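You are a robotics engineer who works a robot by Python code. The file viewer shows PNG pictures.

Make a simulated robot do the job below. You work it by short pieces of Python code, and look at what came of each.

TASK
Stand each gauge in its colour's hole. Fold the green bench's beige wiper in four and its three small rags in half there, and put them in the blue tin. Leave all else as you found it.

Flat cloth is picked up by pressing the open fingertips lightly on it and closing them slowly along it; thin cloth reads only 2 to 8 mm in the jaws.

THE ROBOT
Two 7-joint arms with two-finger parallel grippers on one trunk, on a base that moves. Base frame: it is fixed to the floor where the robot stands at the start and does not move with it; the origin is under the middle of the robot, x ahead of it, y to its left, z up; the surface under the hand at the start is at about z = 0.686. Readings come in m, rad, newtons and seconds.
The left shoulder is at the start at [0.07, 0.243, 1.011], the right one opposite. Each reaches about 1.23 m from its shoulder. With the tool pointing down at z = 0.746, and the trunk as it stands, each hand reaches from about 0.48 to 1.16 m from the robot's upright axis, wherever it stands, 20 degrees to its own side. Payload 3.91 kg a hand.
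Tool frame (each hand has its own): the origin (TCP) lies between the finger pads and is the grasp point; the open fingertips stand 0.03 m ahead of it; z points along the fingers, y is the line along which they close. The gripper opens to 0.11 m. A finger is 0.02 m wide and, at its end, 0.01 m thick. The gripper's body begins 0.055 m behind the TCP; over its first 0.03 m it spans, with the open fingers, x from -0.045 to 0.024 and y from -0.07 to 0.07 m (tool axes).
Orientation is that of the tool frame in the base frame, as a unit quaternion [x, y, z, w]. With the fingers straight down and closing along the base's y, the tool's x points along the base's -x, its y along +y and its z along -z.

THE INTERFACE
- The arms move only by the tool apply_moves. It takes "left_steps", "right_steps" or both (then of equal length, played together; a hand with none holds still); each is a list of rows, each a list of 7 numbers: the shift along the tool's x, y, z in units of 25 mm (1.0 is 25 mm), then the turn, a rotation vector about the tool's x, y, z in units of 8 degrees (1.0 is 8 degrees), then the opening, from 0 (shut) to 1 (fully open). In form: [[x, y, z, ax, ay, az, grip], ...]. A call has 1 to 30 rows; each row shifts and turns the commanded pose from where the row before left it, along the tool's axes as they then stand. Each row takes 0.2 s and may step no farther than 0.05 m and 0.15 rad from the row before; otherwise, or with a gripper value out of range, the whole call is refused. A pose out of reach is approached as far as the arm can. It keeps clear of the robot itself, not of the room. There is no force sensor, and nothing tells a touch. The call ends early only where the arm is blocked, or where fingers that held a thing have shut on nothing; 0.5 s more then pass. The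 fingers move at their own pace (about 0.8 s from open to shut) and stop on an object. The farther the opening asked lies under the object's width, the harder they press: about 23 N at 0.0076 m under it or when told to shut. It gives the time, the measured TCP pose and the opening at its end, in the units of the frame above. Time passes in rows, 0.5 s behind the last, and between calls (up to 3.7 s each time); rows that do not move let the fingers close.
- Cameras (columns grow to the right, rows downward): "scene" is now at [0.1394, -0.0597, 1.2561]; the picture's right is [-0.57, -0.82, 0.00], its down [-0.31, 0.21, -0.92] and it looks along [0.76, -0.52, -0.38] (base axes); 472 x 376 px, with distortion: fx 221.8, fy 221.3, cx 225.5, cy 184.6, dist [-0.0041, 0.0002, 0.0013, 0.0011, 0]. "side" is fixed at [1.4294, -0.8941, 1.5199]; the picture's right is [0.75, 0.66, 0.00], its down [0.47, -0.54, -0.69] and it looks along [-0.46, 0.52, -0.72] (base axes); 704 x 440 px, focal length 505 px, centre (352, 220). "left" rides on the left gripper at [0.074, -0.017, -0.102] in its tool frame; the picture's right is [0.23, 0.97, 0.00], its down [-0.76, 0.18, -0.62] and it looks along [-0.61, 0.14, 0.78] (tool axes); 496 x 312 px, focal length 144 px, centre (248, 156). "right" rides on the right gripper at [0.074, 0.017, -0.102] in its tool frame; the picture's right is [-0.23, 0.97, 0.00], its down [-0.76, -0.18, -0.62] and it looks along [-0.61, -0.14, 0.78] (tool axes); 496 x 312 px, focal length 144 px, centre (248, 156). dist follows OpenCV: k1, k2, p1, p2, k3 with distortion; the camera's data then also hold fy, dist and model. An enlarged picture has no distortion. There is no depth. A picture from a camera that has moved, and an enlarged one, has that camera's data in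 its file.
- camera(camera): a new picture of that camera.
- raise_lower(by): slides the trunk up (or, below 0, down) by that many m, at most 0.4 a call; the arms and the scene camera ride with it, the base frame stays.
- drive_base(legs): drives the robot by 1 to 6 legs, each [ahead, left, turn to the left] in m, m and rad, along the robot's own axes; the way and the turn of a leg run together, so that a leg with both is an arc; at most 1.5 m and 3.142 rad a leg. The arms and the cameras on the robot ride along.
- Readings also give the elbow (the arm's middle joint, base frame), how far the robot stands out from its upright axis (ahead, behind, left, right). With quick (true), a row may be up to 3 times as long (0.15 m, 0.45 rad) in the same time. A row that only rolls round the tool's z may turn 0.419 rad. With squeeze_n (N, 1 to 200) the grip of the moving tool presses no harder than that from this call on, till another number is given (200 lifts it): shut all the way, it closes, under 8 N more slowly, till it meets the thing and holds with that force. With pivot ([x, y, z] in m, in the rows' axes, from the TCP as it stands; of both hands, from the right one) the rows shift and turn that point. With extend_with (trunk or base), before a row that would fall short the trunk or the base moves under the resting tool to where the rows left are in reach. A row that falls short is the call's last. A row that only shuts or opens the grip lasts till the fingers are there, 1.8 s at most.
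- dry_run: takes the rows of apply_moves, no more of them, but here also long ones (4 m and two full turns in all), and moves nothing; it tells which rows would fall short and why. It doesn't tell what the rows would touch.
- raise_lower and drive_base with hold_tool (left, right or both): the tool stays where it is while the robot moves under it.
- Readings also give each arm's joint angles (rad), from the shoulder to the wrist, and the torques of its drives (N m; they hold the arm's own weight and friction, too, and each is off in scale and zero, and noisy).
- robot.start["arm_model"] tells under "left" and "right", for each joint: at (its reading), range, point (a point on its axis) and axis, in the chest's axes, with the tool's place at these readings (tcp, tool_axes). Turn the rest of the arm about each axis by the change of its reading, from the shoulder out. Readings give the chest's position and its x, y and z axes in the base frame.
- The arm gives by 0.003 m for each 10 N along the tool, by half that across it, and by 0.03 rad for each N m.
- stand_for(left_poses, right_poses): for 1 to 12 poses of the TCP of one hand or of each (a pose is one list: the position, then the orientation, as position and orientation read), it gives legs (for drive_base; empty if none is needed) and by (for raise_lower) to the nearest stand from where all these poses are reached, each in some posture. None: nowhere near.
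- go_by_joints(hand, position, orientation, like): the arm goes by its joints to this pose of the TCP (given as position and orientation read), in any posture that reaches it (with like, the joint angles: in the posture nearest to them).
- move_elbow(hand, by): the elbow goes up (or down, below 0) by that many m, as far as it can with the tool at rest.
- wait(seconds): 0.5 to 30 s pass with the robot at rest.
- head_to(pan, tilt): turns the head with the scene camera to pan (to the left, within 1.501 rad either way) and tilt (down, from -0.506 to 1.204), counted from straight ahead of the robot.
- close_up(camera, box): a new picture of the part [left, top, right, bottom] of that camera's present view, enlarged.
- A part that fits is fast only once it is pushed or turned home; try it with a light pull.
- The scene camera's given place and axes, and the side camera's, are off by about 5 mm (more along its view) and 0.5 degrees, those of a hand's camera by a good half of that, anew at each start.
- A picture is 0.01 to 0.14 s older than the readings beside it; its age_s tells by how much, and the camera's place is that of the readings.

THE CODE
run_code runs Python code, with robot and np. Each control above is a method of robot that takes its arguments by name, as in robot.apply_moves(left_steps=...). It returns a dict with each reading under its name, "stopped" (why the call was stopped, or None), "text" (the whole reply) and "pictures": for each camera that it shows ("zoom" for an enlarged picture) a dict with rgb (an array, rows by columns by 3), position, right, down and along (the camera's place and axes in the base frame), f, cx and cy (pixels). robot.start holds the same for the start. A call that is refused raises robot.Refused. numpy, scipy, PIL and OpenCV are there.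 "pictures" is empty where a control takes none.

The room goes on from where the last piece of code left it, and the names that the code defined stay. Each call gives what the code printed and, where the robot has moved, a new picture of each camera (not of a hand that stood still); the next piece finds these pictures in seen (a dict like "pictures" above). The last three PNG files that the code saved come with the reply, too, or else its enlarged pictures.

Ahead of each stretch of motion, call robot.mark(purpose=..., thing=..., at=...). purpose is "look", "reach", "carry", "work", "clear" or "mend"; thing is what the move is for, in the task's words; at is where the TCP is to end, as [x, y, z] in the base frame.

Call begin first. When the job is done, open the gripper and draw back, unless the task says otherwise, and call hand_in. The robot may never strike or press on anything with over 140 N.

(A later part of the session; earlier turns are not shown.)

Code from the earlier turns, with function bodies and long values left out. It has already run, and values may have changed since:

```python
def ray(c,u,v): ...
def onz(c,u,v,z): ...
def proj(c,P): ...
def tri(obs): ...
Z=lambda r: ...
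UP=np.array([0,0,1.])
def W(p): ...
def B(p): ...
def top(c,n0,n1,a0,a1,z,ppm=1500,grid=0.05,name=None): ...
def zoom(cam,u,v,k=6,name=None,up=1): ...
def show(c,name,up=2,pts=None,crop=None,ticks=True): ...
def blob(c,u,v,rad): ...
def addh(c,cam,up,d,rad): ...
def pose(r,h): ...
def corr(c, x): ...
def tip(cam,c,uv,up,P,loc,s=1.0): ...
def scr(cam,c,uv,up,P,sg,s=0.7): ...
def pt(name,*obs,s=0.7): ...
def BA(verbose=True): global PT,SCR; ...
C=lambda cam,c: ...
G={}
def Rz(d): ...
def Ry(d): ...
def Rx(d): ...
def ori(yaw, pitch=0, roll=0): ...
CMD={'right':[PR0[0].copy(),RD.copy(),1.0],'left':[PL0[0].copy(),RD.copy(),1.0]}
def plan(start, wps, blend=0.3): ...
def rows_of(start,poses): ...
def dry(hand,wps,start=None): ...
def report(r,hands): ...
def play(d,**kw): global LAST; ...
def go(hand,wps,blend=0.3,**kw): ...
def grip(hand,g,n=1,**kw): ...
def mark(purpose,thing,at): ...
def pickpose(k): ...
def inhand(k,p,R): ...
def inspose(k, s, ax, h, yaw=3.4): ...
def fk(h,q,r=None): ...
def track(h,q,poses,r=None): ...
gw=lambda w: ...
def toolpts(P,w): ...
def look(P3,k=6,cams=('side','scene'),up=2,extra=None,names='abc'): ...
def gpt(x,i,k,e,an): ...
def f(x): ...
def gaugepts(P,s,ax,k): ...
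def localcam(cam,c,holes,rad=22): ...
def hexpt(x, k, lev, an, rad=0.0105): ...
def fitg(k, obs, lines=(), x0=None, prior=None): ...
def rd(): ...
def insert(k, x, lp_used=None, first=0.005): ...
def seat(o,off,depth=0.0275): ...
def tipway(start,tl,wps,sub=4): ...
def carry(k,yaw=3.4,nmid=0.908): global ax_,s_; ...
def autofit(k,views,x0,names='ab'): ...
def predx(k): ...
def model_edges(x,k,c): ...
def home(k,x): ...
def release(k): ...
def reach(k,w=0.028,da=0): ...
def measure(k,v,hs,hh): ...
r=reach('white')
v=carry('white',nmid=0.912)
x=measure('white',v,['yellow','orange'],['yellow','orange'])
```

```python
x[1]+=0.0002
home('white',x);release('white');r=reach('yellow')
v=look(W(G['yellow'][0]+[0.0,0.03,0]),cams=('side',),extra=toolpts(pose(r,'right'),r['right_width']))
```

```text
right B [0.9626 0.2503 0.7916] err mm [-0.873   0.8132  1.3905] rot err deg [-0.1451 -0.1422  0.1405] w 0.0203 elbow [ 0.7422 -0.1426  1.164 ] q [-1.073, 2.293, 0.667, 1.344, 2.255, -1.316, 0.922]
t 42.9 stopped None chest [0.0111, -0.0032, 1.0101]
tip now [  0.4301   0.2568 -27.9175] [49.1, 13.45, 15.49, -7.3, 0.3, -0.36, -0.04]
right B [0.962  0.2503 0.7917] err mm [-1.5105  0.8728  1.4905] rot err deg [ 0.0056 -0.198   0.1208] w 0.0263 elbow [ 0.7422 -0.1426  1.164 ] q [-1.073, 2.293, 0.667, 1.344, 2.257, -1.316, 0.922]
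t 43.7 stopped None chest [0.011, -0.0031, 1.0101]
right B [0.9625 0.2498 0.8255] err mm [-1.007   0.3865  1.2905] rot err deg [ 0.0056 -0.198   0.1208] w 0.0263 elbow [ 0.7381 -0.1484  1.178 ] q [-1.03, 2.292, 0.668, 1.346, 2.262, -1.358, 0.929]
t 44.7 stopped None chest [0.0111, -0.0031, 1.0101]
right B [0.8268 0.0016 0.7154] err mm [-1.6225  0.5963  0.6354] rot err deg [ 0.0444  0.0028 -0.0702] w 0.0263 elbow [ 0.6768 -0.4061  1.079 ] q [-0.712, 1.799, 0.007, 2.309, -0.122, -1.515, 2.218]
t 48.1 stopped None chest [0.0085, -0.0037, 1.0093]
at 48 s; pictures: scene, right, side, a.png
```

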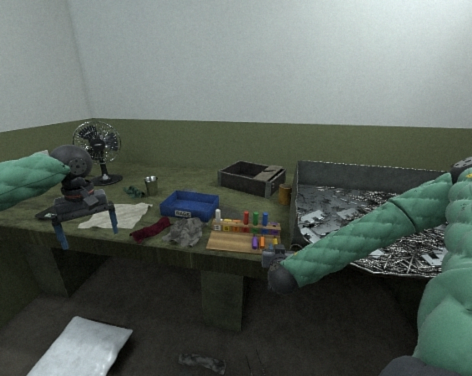

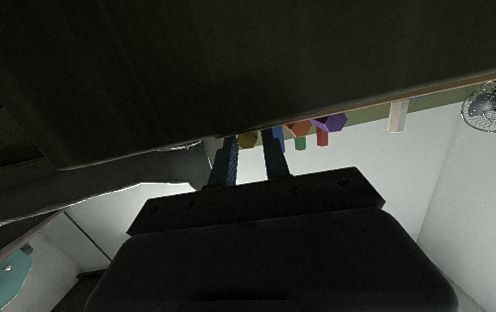

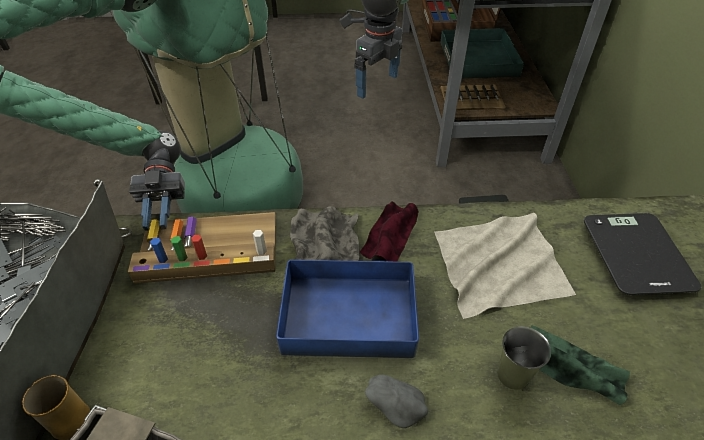

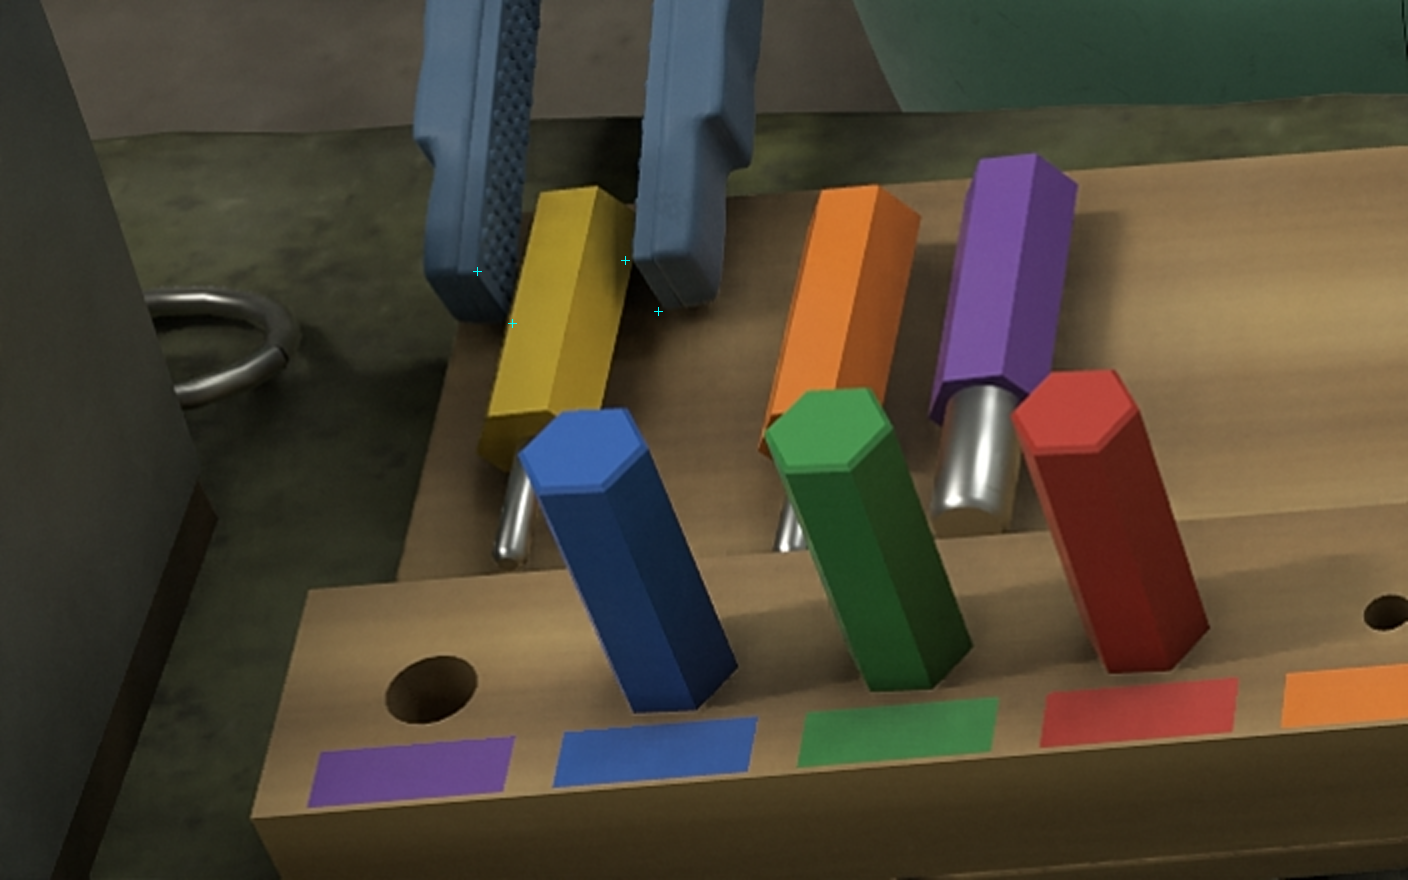

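```python
v=carry('yellow',nmid=0.912)
x=measure('yellow',v,['orange'],['orange'])
```

```text
right B [0.827  0.0018 0.7161] err mm [-1.486   0.8816  1.3354] rot err deg [ 0.1269  0.0411 -0.0052] w 0.0203 elbow [ 0.6775 -0.4054  1.079 ] q [-0.712, 1.799, 0.01, 2.309, -0.119, -1.515, 2.218]
t 48.8 stopped None chest [0.0082, -0.0036, 1.0093]
right B [0.9628 0.2097 0.8233] err mm [-1.6678  0.2518  1.8259] rot err deg [-0.0997 -0.4265  0.1933] w 0.0203 elbow [ 0.733  -0.1824  1.183 ] q [-0.974, 2.238, 0.613, 1.401, 2.239, -1.344, 0.915]
t 52.4 stopped None chest [0.0107, -0.0034, 1.0097]
pred tip mm [0.2308 0.0565 4.2552] pred axis [ 0.0074 -0.0017 -1.    ]
side shift px [-0.0662 -0.1813] res 0.0
scene shift px [-0.2073  0.3324] res 0.0
pred [-0.0692  0.1565  3.3552] [-0.099  -0.4267  0.0928]
89 tip mm [-0.4382 -0.5498  3.6159] +- [0.2611 0.1036 0.0746] tilt,spin [-0.4099 -0.2925  1.4   ] +- [0.1529 0.3552 0.7126] med res 0.11976534612891865
at 52 s; pictures: scene, right, side, a.png, b.png, t.png
```

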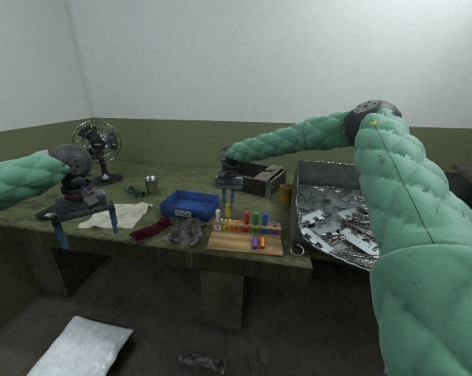

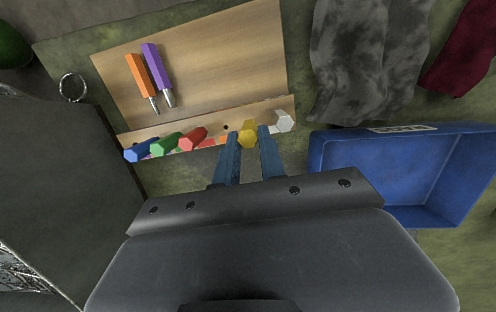

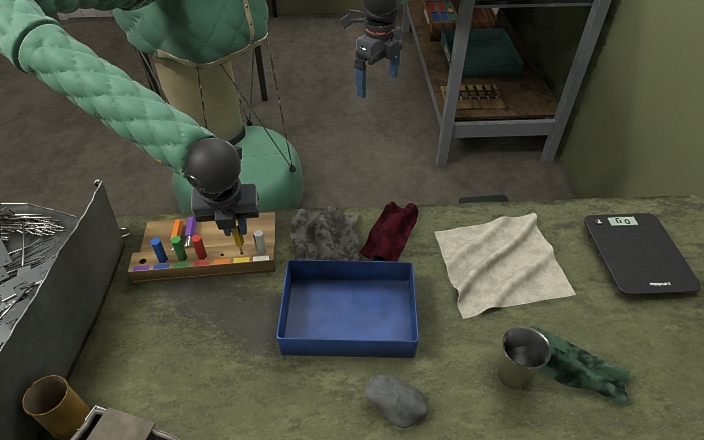

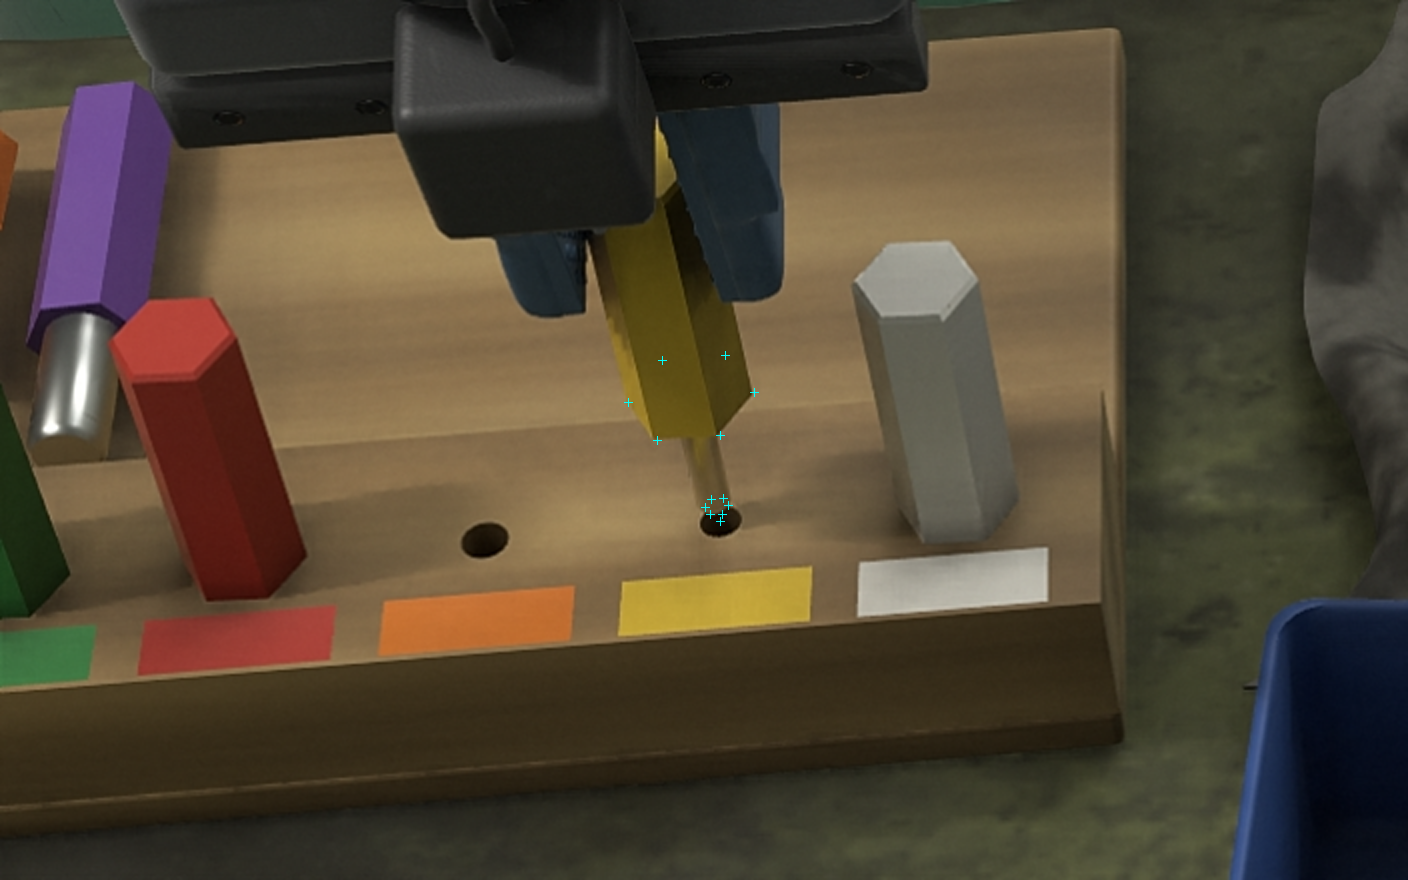

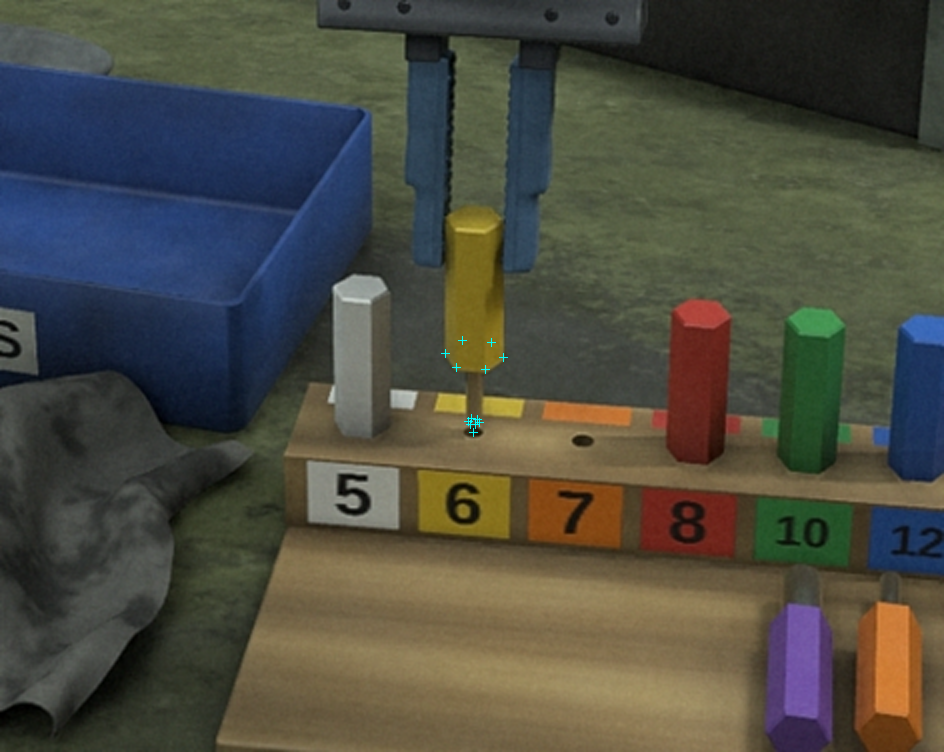

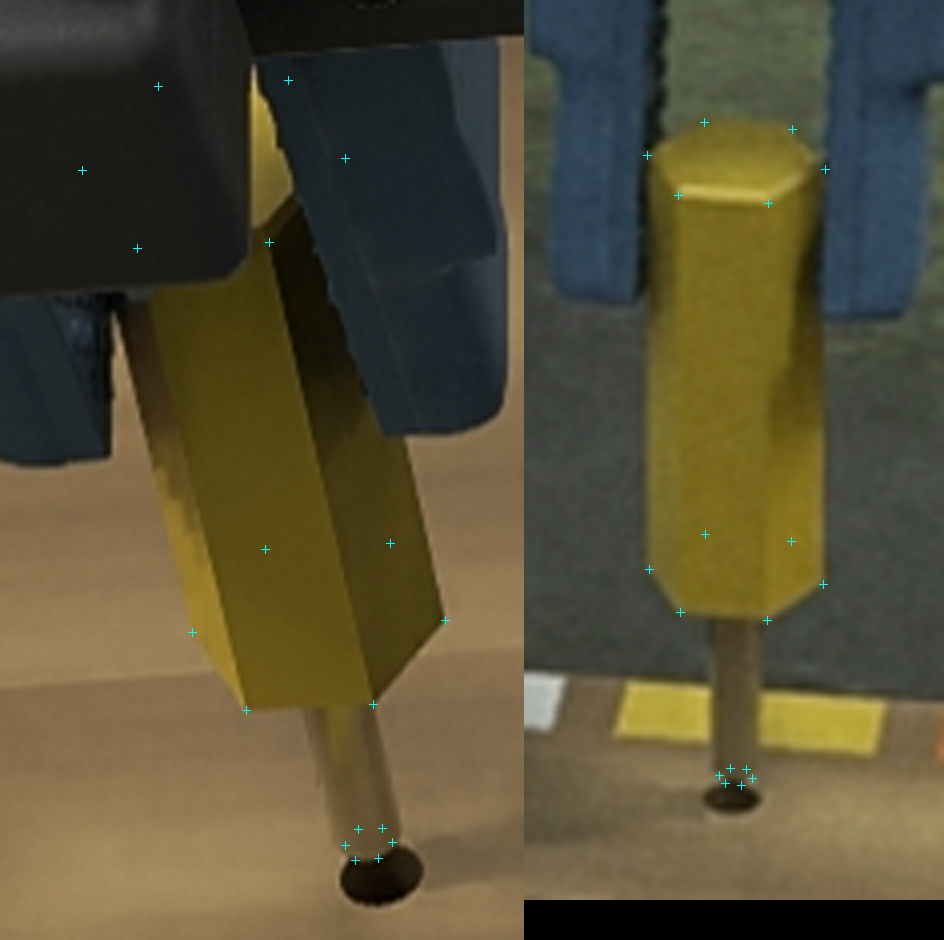

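```python
x[1]+=0.0001
home('yellow',x);release('yellow')
wv=0.030
Rg=ori(2.8,75)
tipc=np.array([0.8745,0.0692-0.005-wv/2,0.7061+0.005+0.0097])
pv=W(tipc)-0.03*Rg[:,2]+W([0.0014,-0.0011,-0.0012])
mark('reach','orange gauge',pickpose('orange')[0])
p=B(CMD['right'][0])
r=go('right',[(W([0.89,(p[1]+0.05)/2,0.818]),ori(2.8,30),gw(wv),0.2,0.68),(pv+W([-0.008,0,0.022]),Rg,gw(wv),0.18,0.68),(pv,Rg,gw(wv),0.04)],blend=0.4)
print(B(pose(r,'right')[0]+0.03*Rg[:,2]),tipc)
v=look(W([0.87,0.068,0.712]),cams=('side','right'),extra=toolpts(pose(r,'right'),r['right_width']))
```

```text
right B [0.964  0.2101 0.792 ] err mm [-1.2466  0.6477  1.8763] rot err deg [-0.0052 -0.065   0.2043] w 0.0203 elbow [ 0.7386 -0.1766  1.169 ] q [-1.019, 2.239, 0.614, 1.391, 2.246, -1.311, 0.897]
t 54.1 stopped None chest [0.0109, -0.0034, 1.0096]
tip now [ -0.1747   0.5469 -27.5871] [45.54, 16.26, 14.98, -7.0, 0.26, -0.14, -0.08]
right B [0.9637 0.2102 0.7918] err mm [-1.5318  0.7841  1.6763] rot err deg [0.0505 0.0857 0.1961] w 0.0263 elbow [ 0.7379 -0.1759  1.169 ] q [-1.021, 2.239, 0.616, 1.391, 2.248, -1.311, 0.897]
t 55.1 stopped None chest [0.0107, -0.0033, 1.0097]
right B [0.9641 0.2105 0.8258] err mm [-1.182   1.0024  1.6763] rot err deg [0.0505 0.0857 0.1961] w 0.0263 elbow [ 0.7337 -0.1817  1.182 ] q [-0.979, 2.239, 0.618, 1.391, 2.253, -1.353, 0.902]
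t 56.0 stopped None chest [0.0105, -0.0031, 1.0096]
right B [0.8456 0.0475 0.7292] err mm [-1.321   0.8202  1.8354] rot err deg [ 0.2636 -0.128   0.1702] w 0.0293 elbow [ 0.7113 -0.3143  1.139 ] q [-0.838, 2.009, 0.117, 2.262, 0.03, -1.541, 2.37]
t 59.3 stopped None chest [0.0092, -0.0035, 1.0095]
[0.8746 0.0489 0.7214] [0.8745 0.0492 0.7208]
at 59 s; pictures: scene, right, side, a.png, b.png
```

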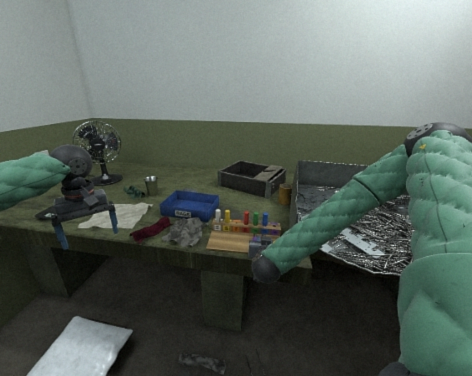

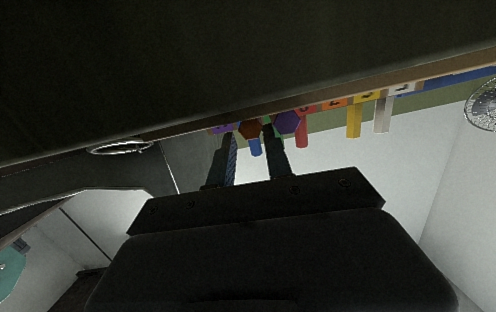

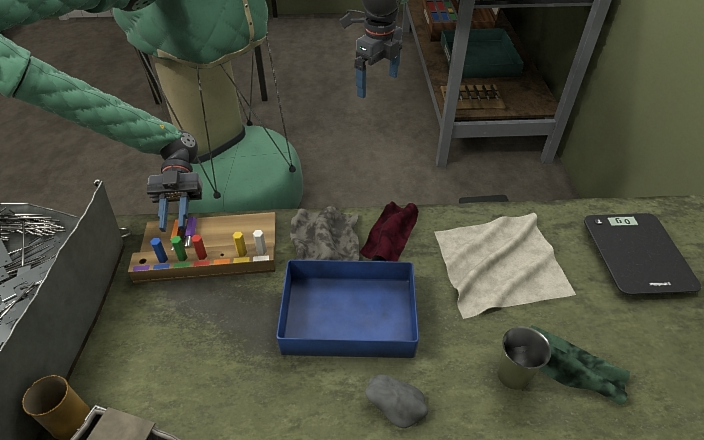

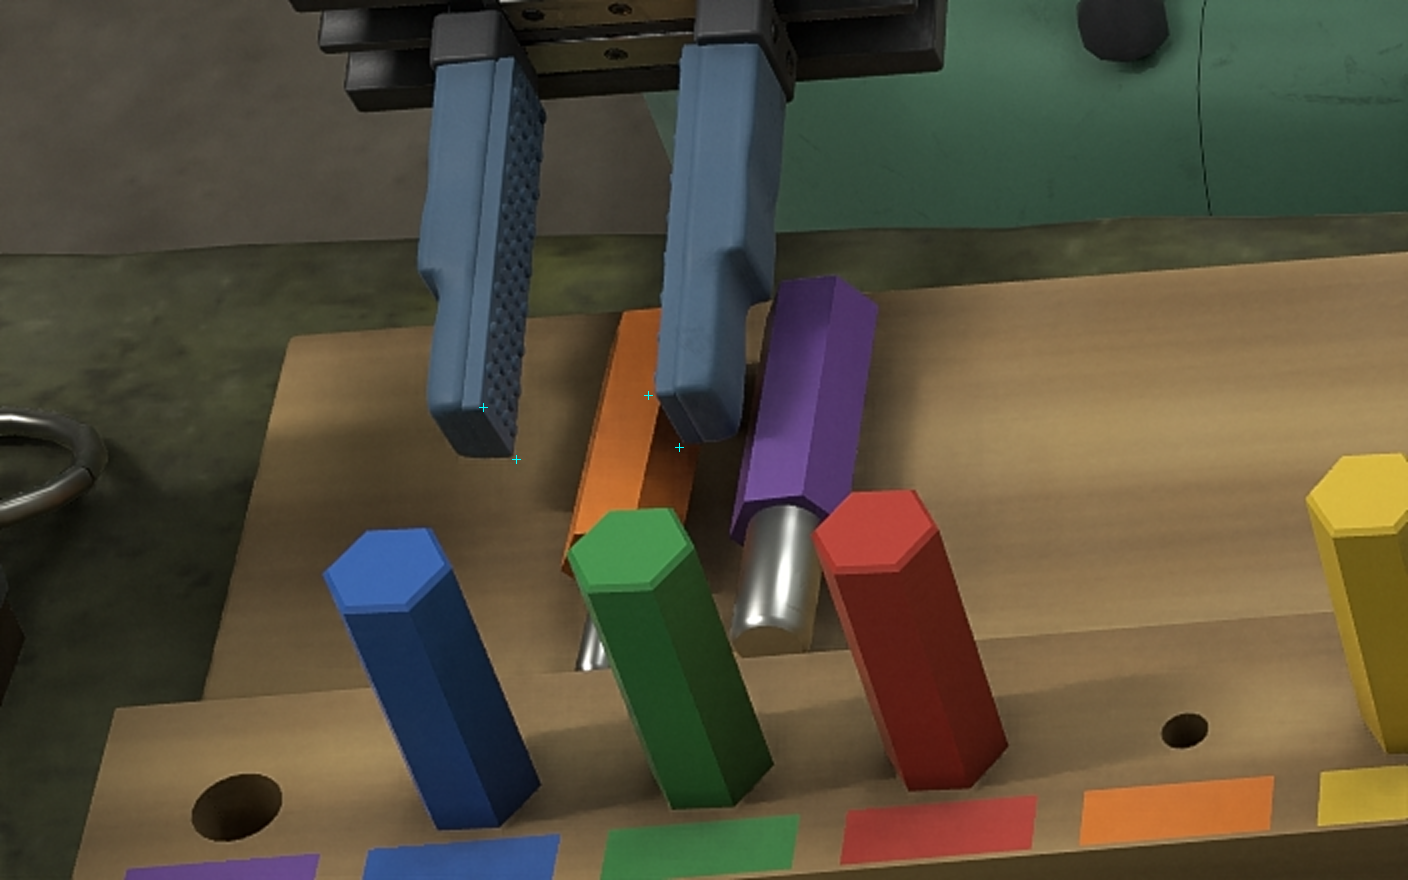

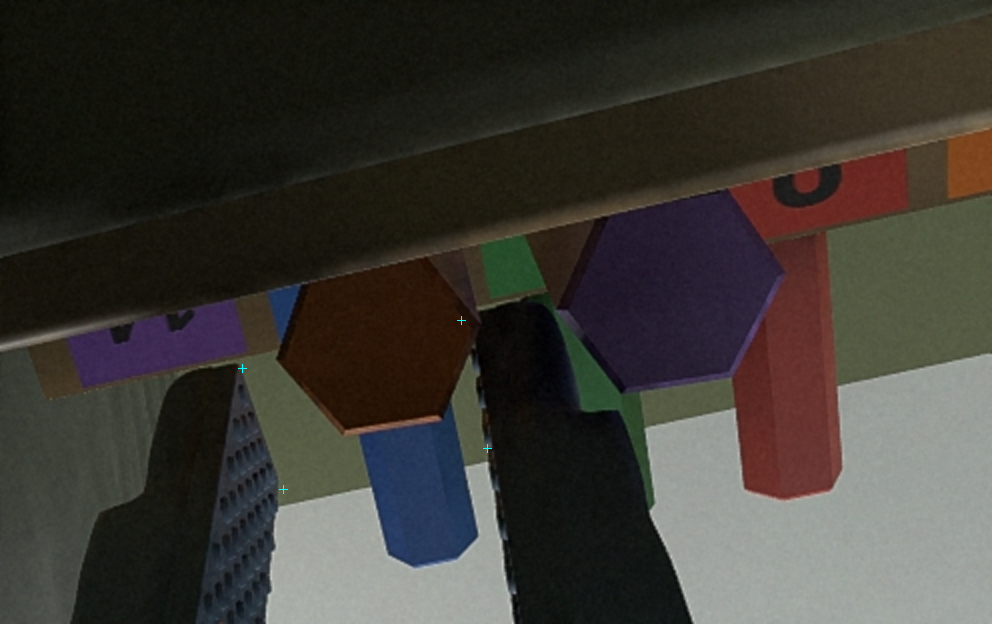

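```python
p,R,g=CMD['right']
mark('work','purple gauge (nudge aside)',p+W([0,0.011,-0.0012]))
r=go('right',[(p+W([0,0.0005,-0.0012]),R,g,0.03),(p+W([-0.0005,0.011,-0.0012]),R,g,0.02)],blend=0.1)
print(B(pose(r,'right')[0]+0.03*Rg[:,2]))
v=look(W([0.87,0.068,0.712]),cams=('side','right'))
```

```text
right B [0.8446 0.0585 0.7312] err mm [-1.8619  0.8346  5.0354] rot err deg [ 0.5994 -0.5816 -0.205 ] w 0.0288 elbow [ 0.7174 -0.3008  1.139 ] q [-0.876, 2.03, 0.161, 2.255, 0.047, -1.562, 2.381]
t 60.5 stopped None chest [0.008, -0.0026, 1.0097]
[0.8735 0.0599 0.7234]
at 61 s; pictures: scene, right, side, a.png, b.png
```

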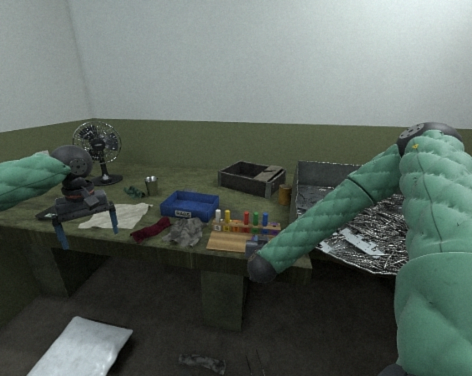

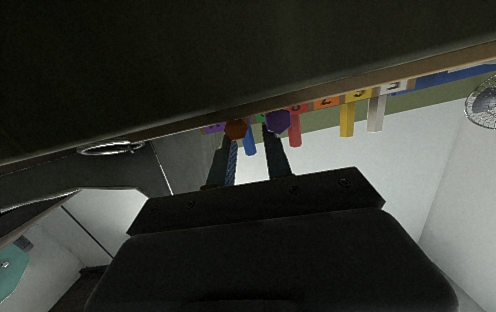

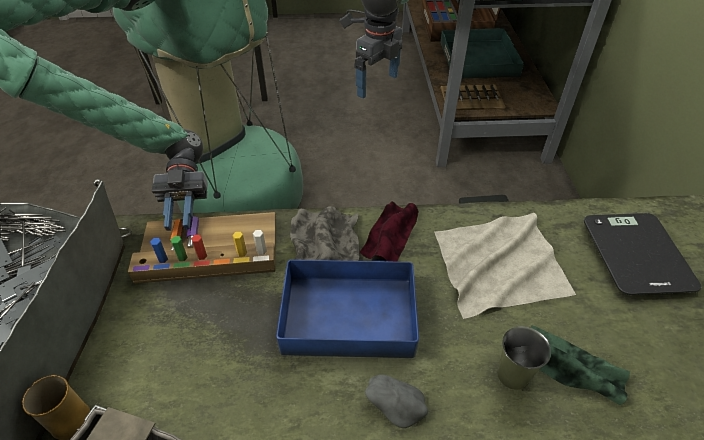

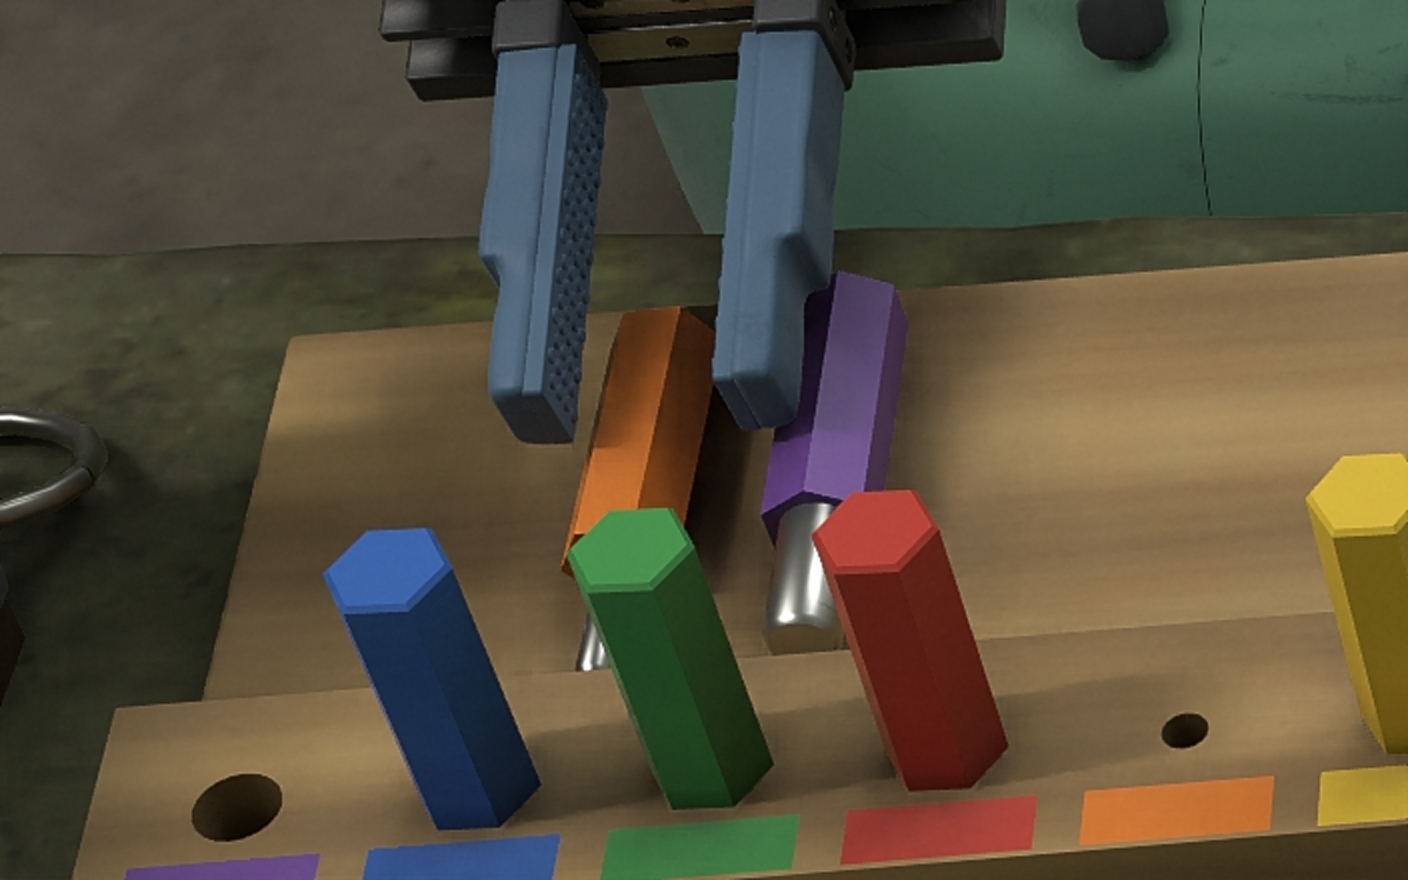

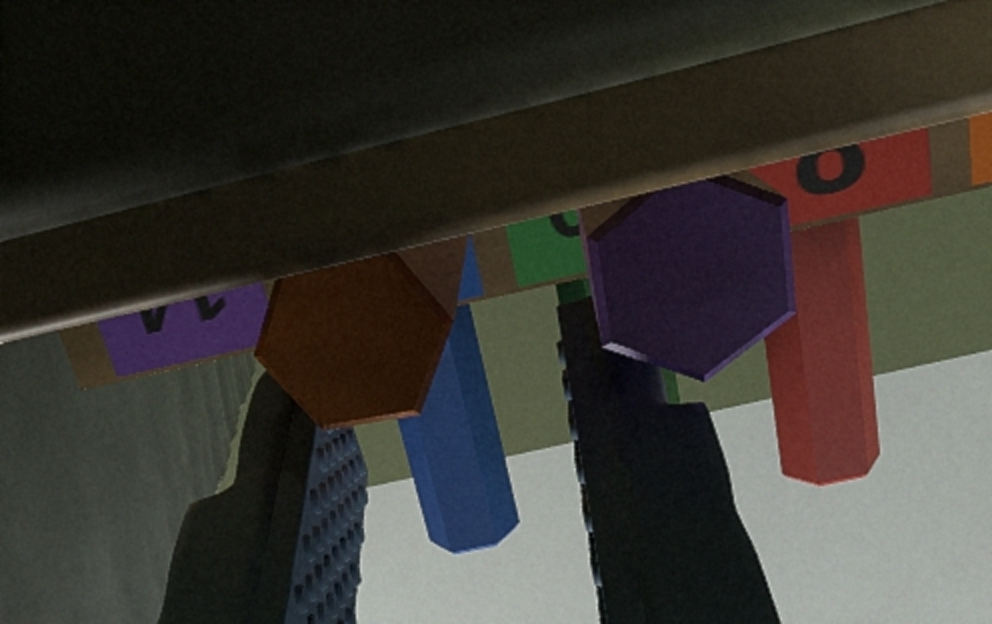

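```python
p,R,g=CMD['right']
r=play({'right':[(p+W([0,0.0012,0.0012]),R,g),(p+W([0,0.002,0.002]),R,gw(0.035)),(p+W([0,0.003,0.002]),R,gw(0.035))]})
print(B(pose(r,'right')[0]+0.03*Rg[:,2]))
v=look(W([0.87,0.068,0.712]),cams=('side','right'))
```

```text
right B [0.8443 0.0616 0.7321] err mm [-2.1271  0.871   3.9354] rot err deg [ 0.5457 -0.683  -0.3035] w 0.0347 elbow [ 0.7187 -0.2937  1.143 ] q [-0.881, 2.042, 0.164, 2.253, 0.056, -1.567, 2.391]
t 61.4 stopped None chest [0.0085, -0.0027, 1.0106]
[0.8733 0.063  0.7243]
at 61 s; pictures: scene, right, side, a.png, b.png
```

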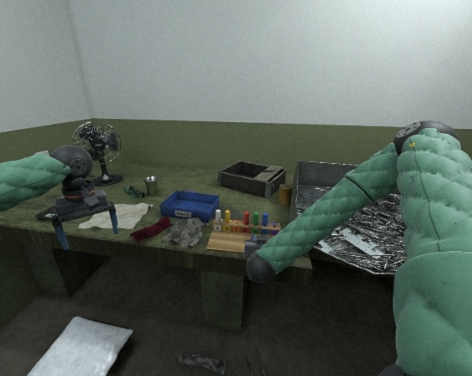

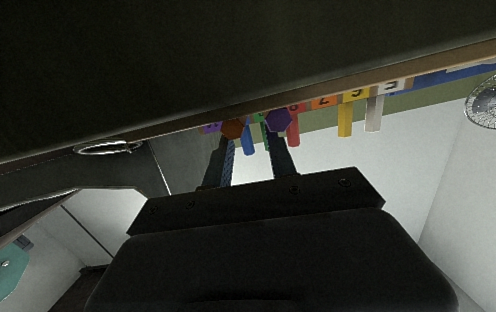

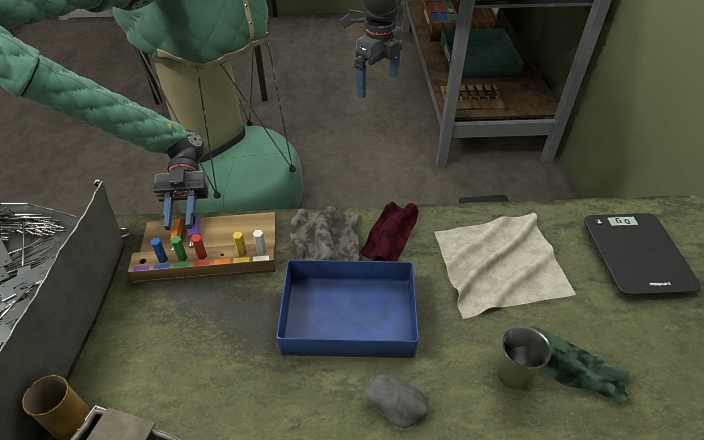

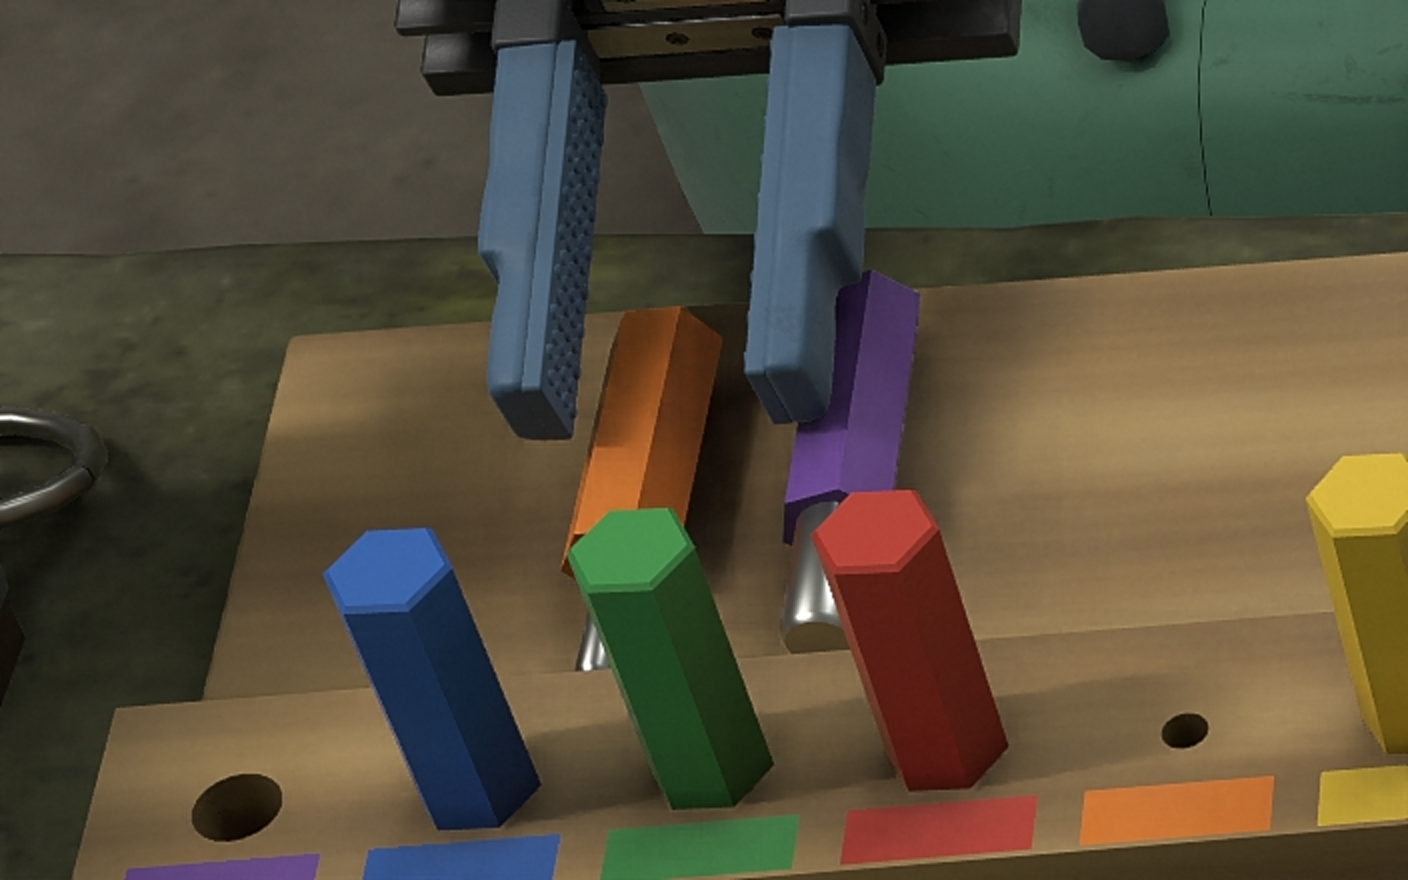

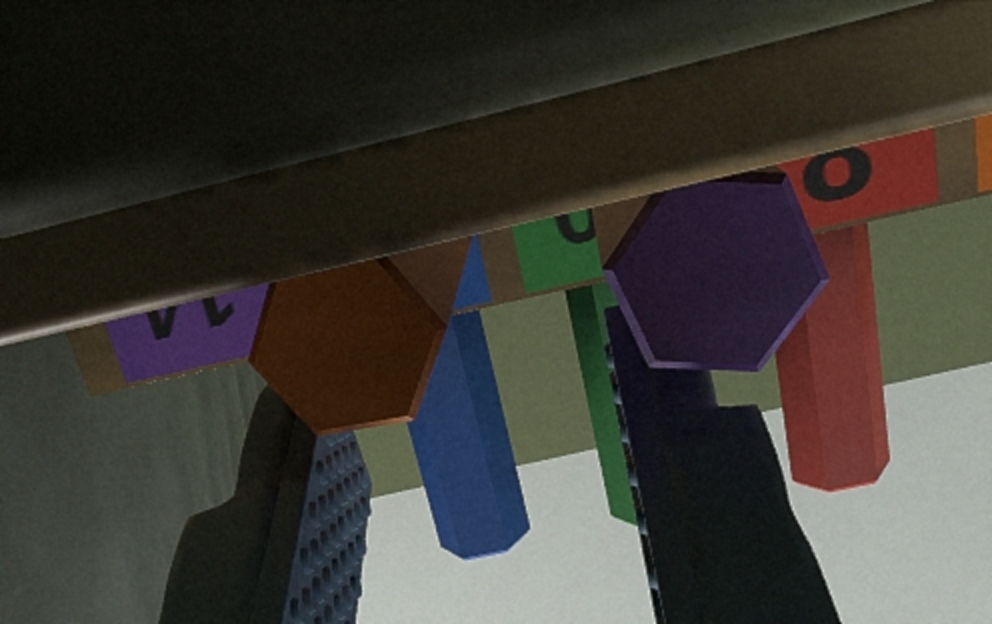

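```python
p,R,g=CMD['right']
pg,Rg=pickpose('orange');pg=pg+W([0.0014,-0.0011,-0.0016])
mark('reach','orange gauge',pg)
r=go('right',[(p+UP*0.006,R,g,0.03),(pg+UP*0.017,Rg,gw(0.0265),0.05)],blend=0.1)
v=look(W([0.87,0.068,0.712]),cams=('side','right'))
```

```text
right B [0.8285 0.0525 0.7333] err mm [-1.8051  0.7007  1.4354] rot err deg [ 0.225  -0.1997  0.2122] w 0.0268 elbow [ 0.7147 -0.3065  1.14  ] q [-0.862, 2.021, 0.145, 2.292, 0.051, -1.592, 2.374]
t 62.4 stopped None chest [0.0089, -0.0033, 1.0106]
at 62 s; pictures: scene, right, side, a.png, b.png
```

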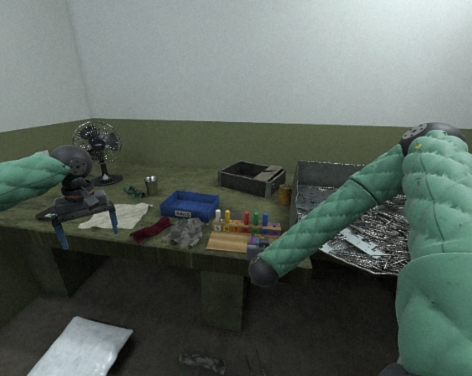

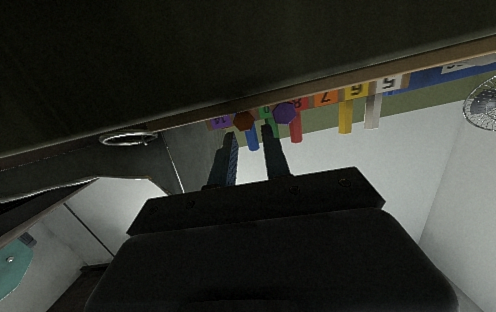

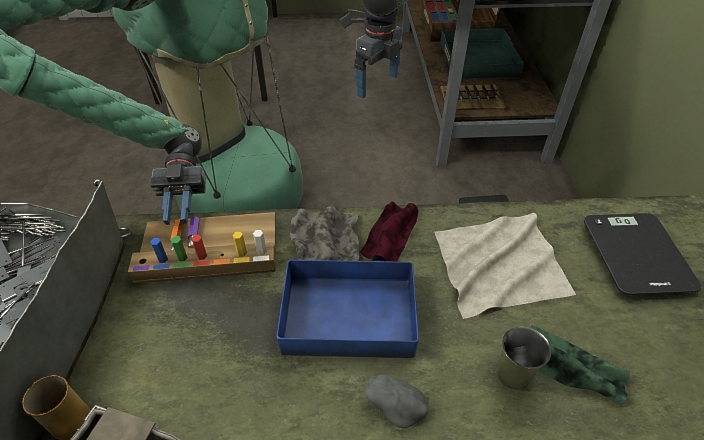

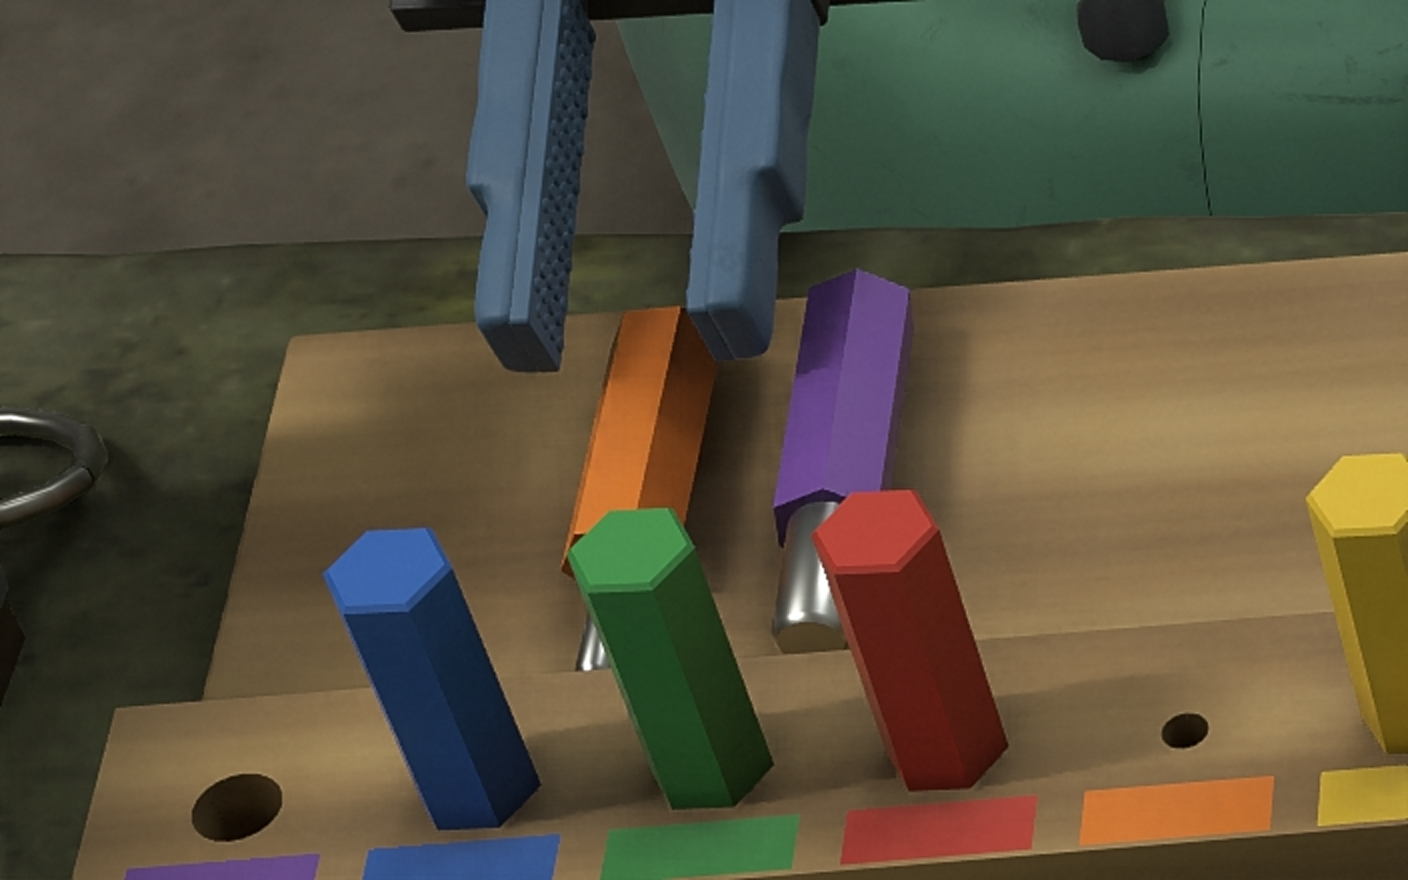

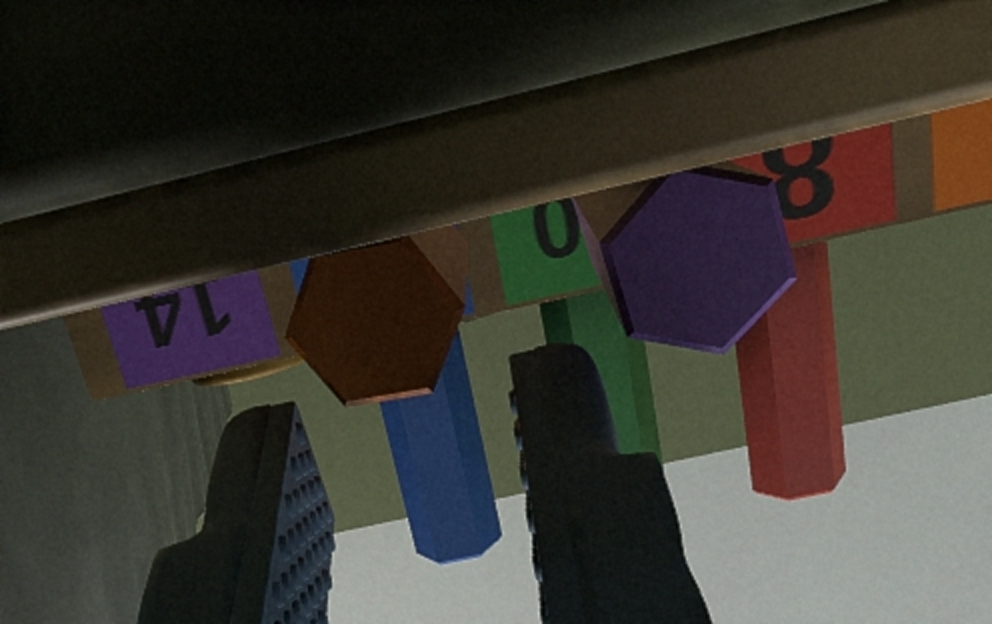

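```python
r=go('right',[(pg,Rg,gw(0.0265),0.035)])
assert np.linalg.norm(pose(r,'right')[0]-CMD['right'][0])<0.0032
v=carry('orange',nmid=0.912)
cs=C('side',v['side']);ch=localcam('scene',v['scene'],['purple']) if proj(C('scene',v['scene']),PT['h_purple'])[0]<455 else C('scene',v['scene'])
x0=predx('orange');x0+=np.array([-0.0004,-0.0004,-0.0008,0,0,0]);x0[5]-=np.radians(3);print('pred',x0[:3]*1000,np.degrees(x0[3:]))
x=autofit('orange',[cs,ch],x0)
```

```text
right B [0.8289 0.0522 0.7171] err mm [-1.4454  0.3534  2.2354] rot err deg [ 0.179  -0.3196  0.1734] w 0.0268 elbow [ 0.7215 -0.2922  1.136 ] q [-0.915, 2.042, 0.155, 2.274, 0.04, -1.6, 2.414]
t 63.5 stopped None chest [0.0091, -0.0033, 1.011]
right B [0.8289 0.0524 0.7171] err mm [-1.4504  0.6362  2.2354] rot err deg [ 0.2056 -0.2082  0.0631] w 0.0203 elbow [ 0.7215 -0.2922  1.136 ] q [-0.913, 2.042, 0.157, 2.274, 0.04, -1.599, 2.412]
t 64.0 stopped None chest [0.0091, -0.0032, 1.0109]
right B [0.966  0.1708 0.8228] err mm [-1.9157  1.1405  1.2544] rot err deg [ 0.0163 -0.2273  0.0268] w 0.0203 elbow [ 0.7265 -0.2122  1.188 ] q [-0.916, 2.194, 0.546, 1.438, 2.232, -1.337, 0.888]
t 67.6 stopped None chest [0.0106, -0.0036, 1.011]
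pred tip mm [-0.3443  1.1621  3.7113] pred axis [ 0.004   0.0003 -1.    ]
pred [-0.7443  0.7621  2.9113] [ 0.0164 -0.2273  0.4268]
94 tip mm [-1.1496  1.0948  2.931 ] +- [0.1341 0.1358 0.0689] tilt,spin [ 0.137  -0.0761  0.8761] +- [0.1937 0.1225 0.7623] med res 0.22699074386237822
at 68 s; pictures: scene, right, side, a.png, b.png, t.png
```

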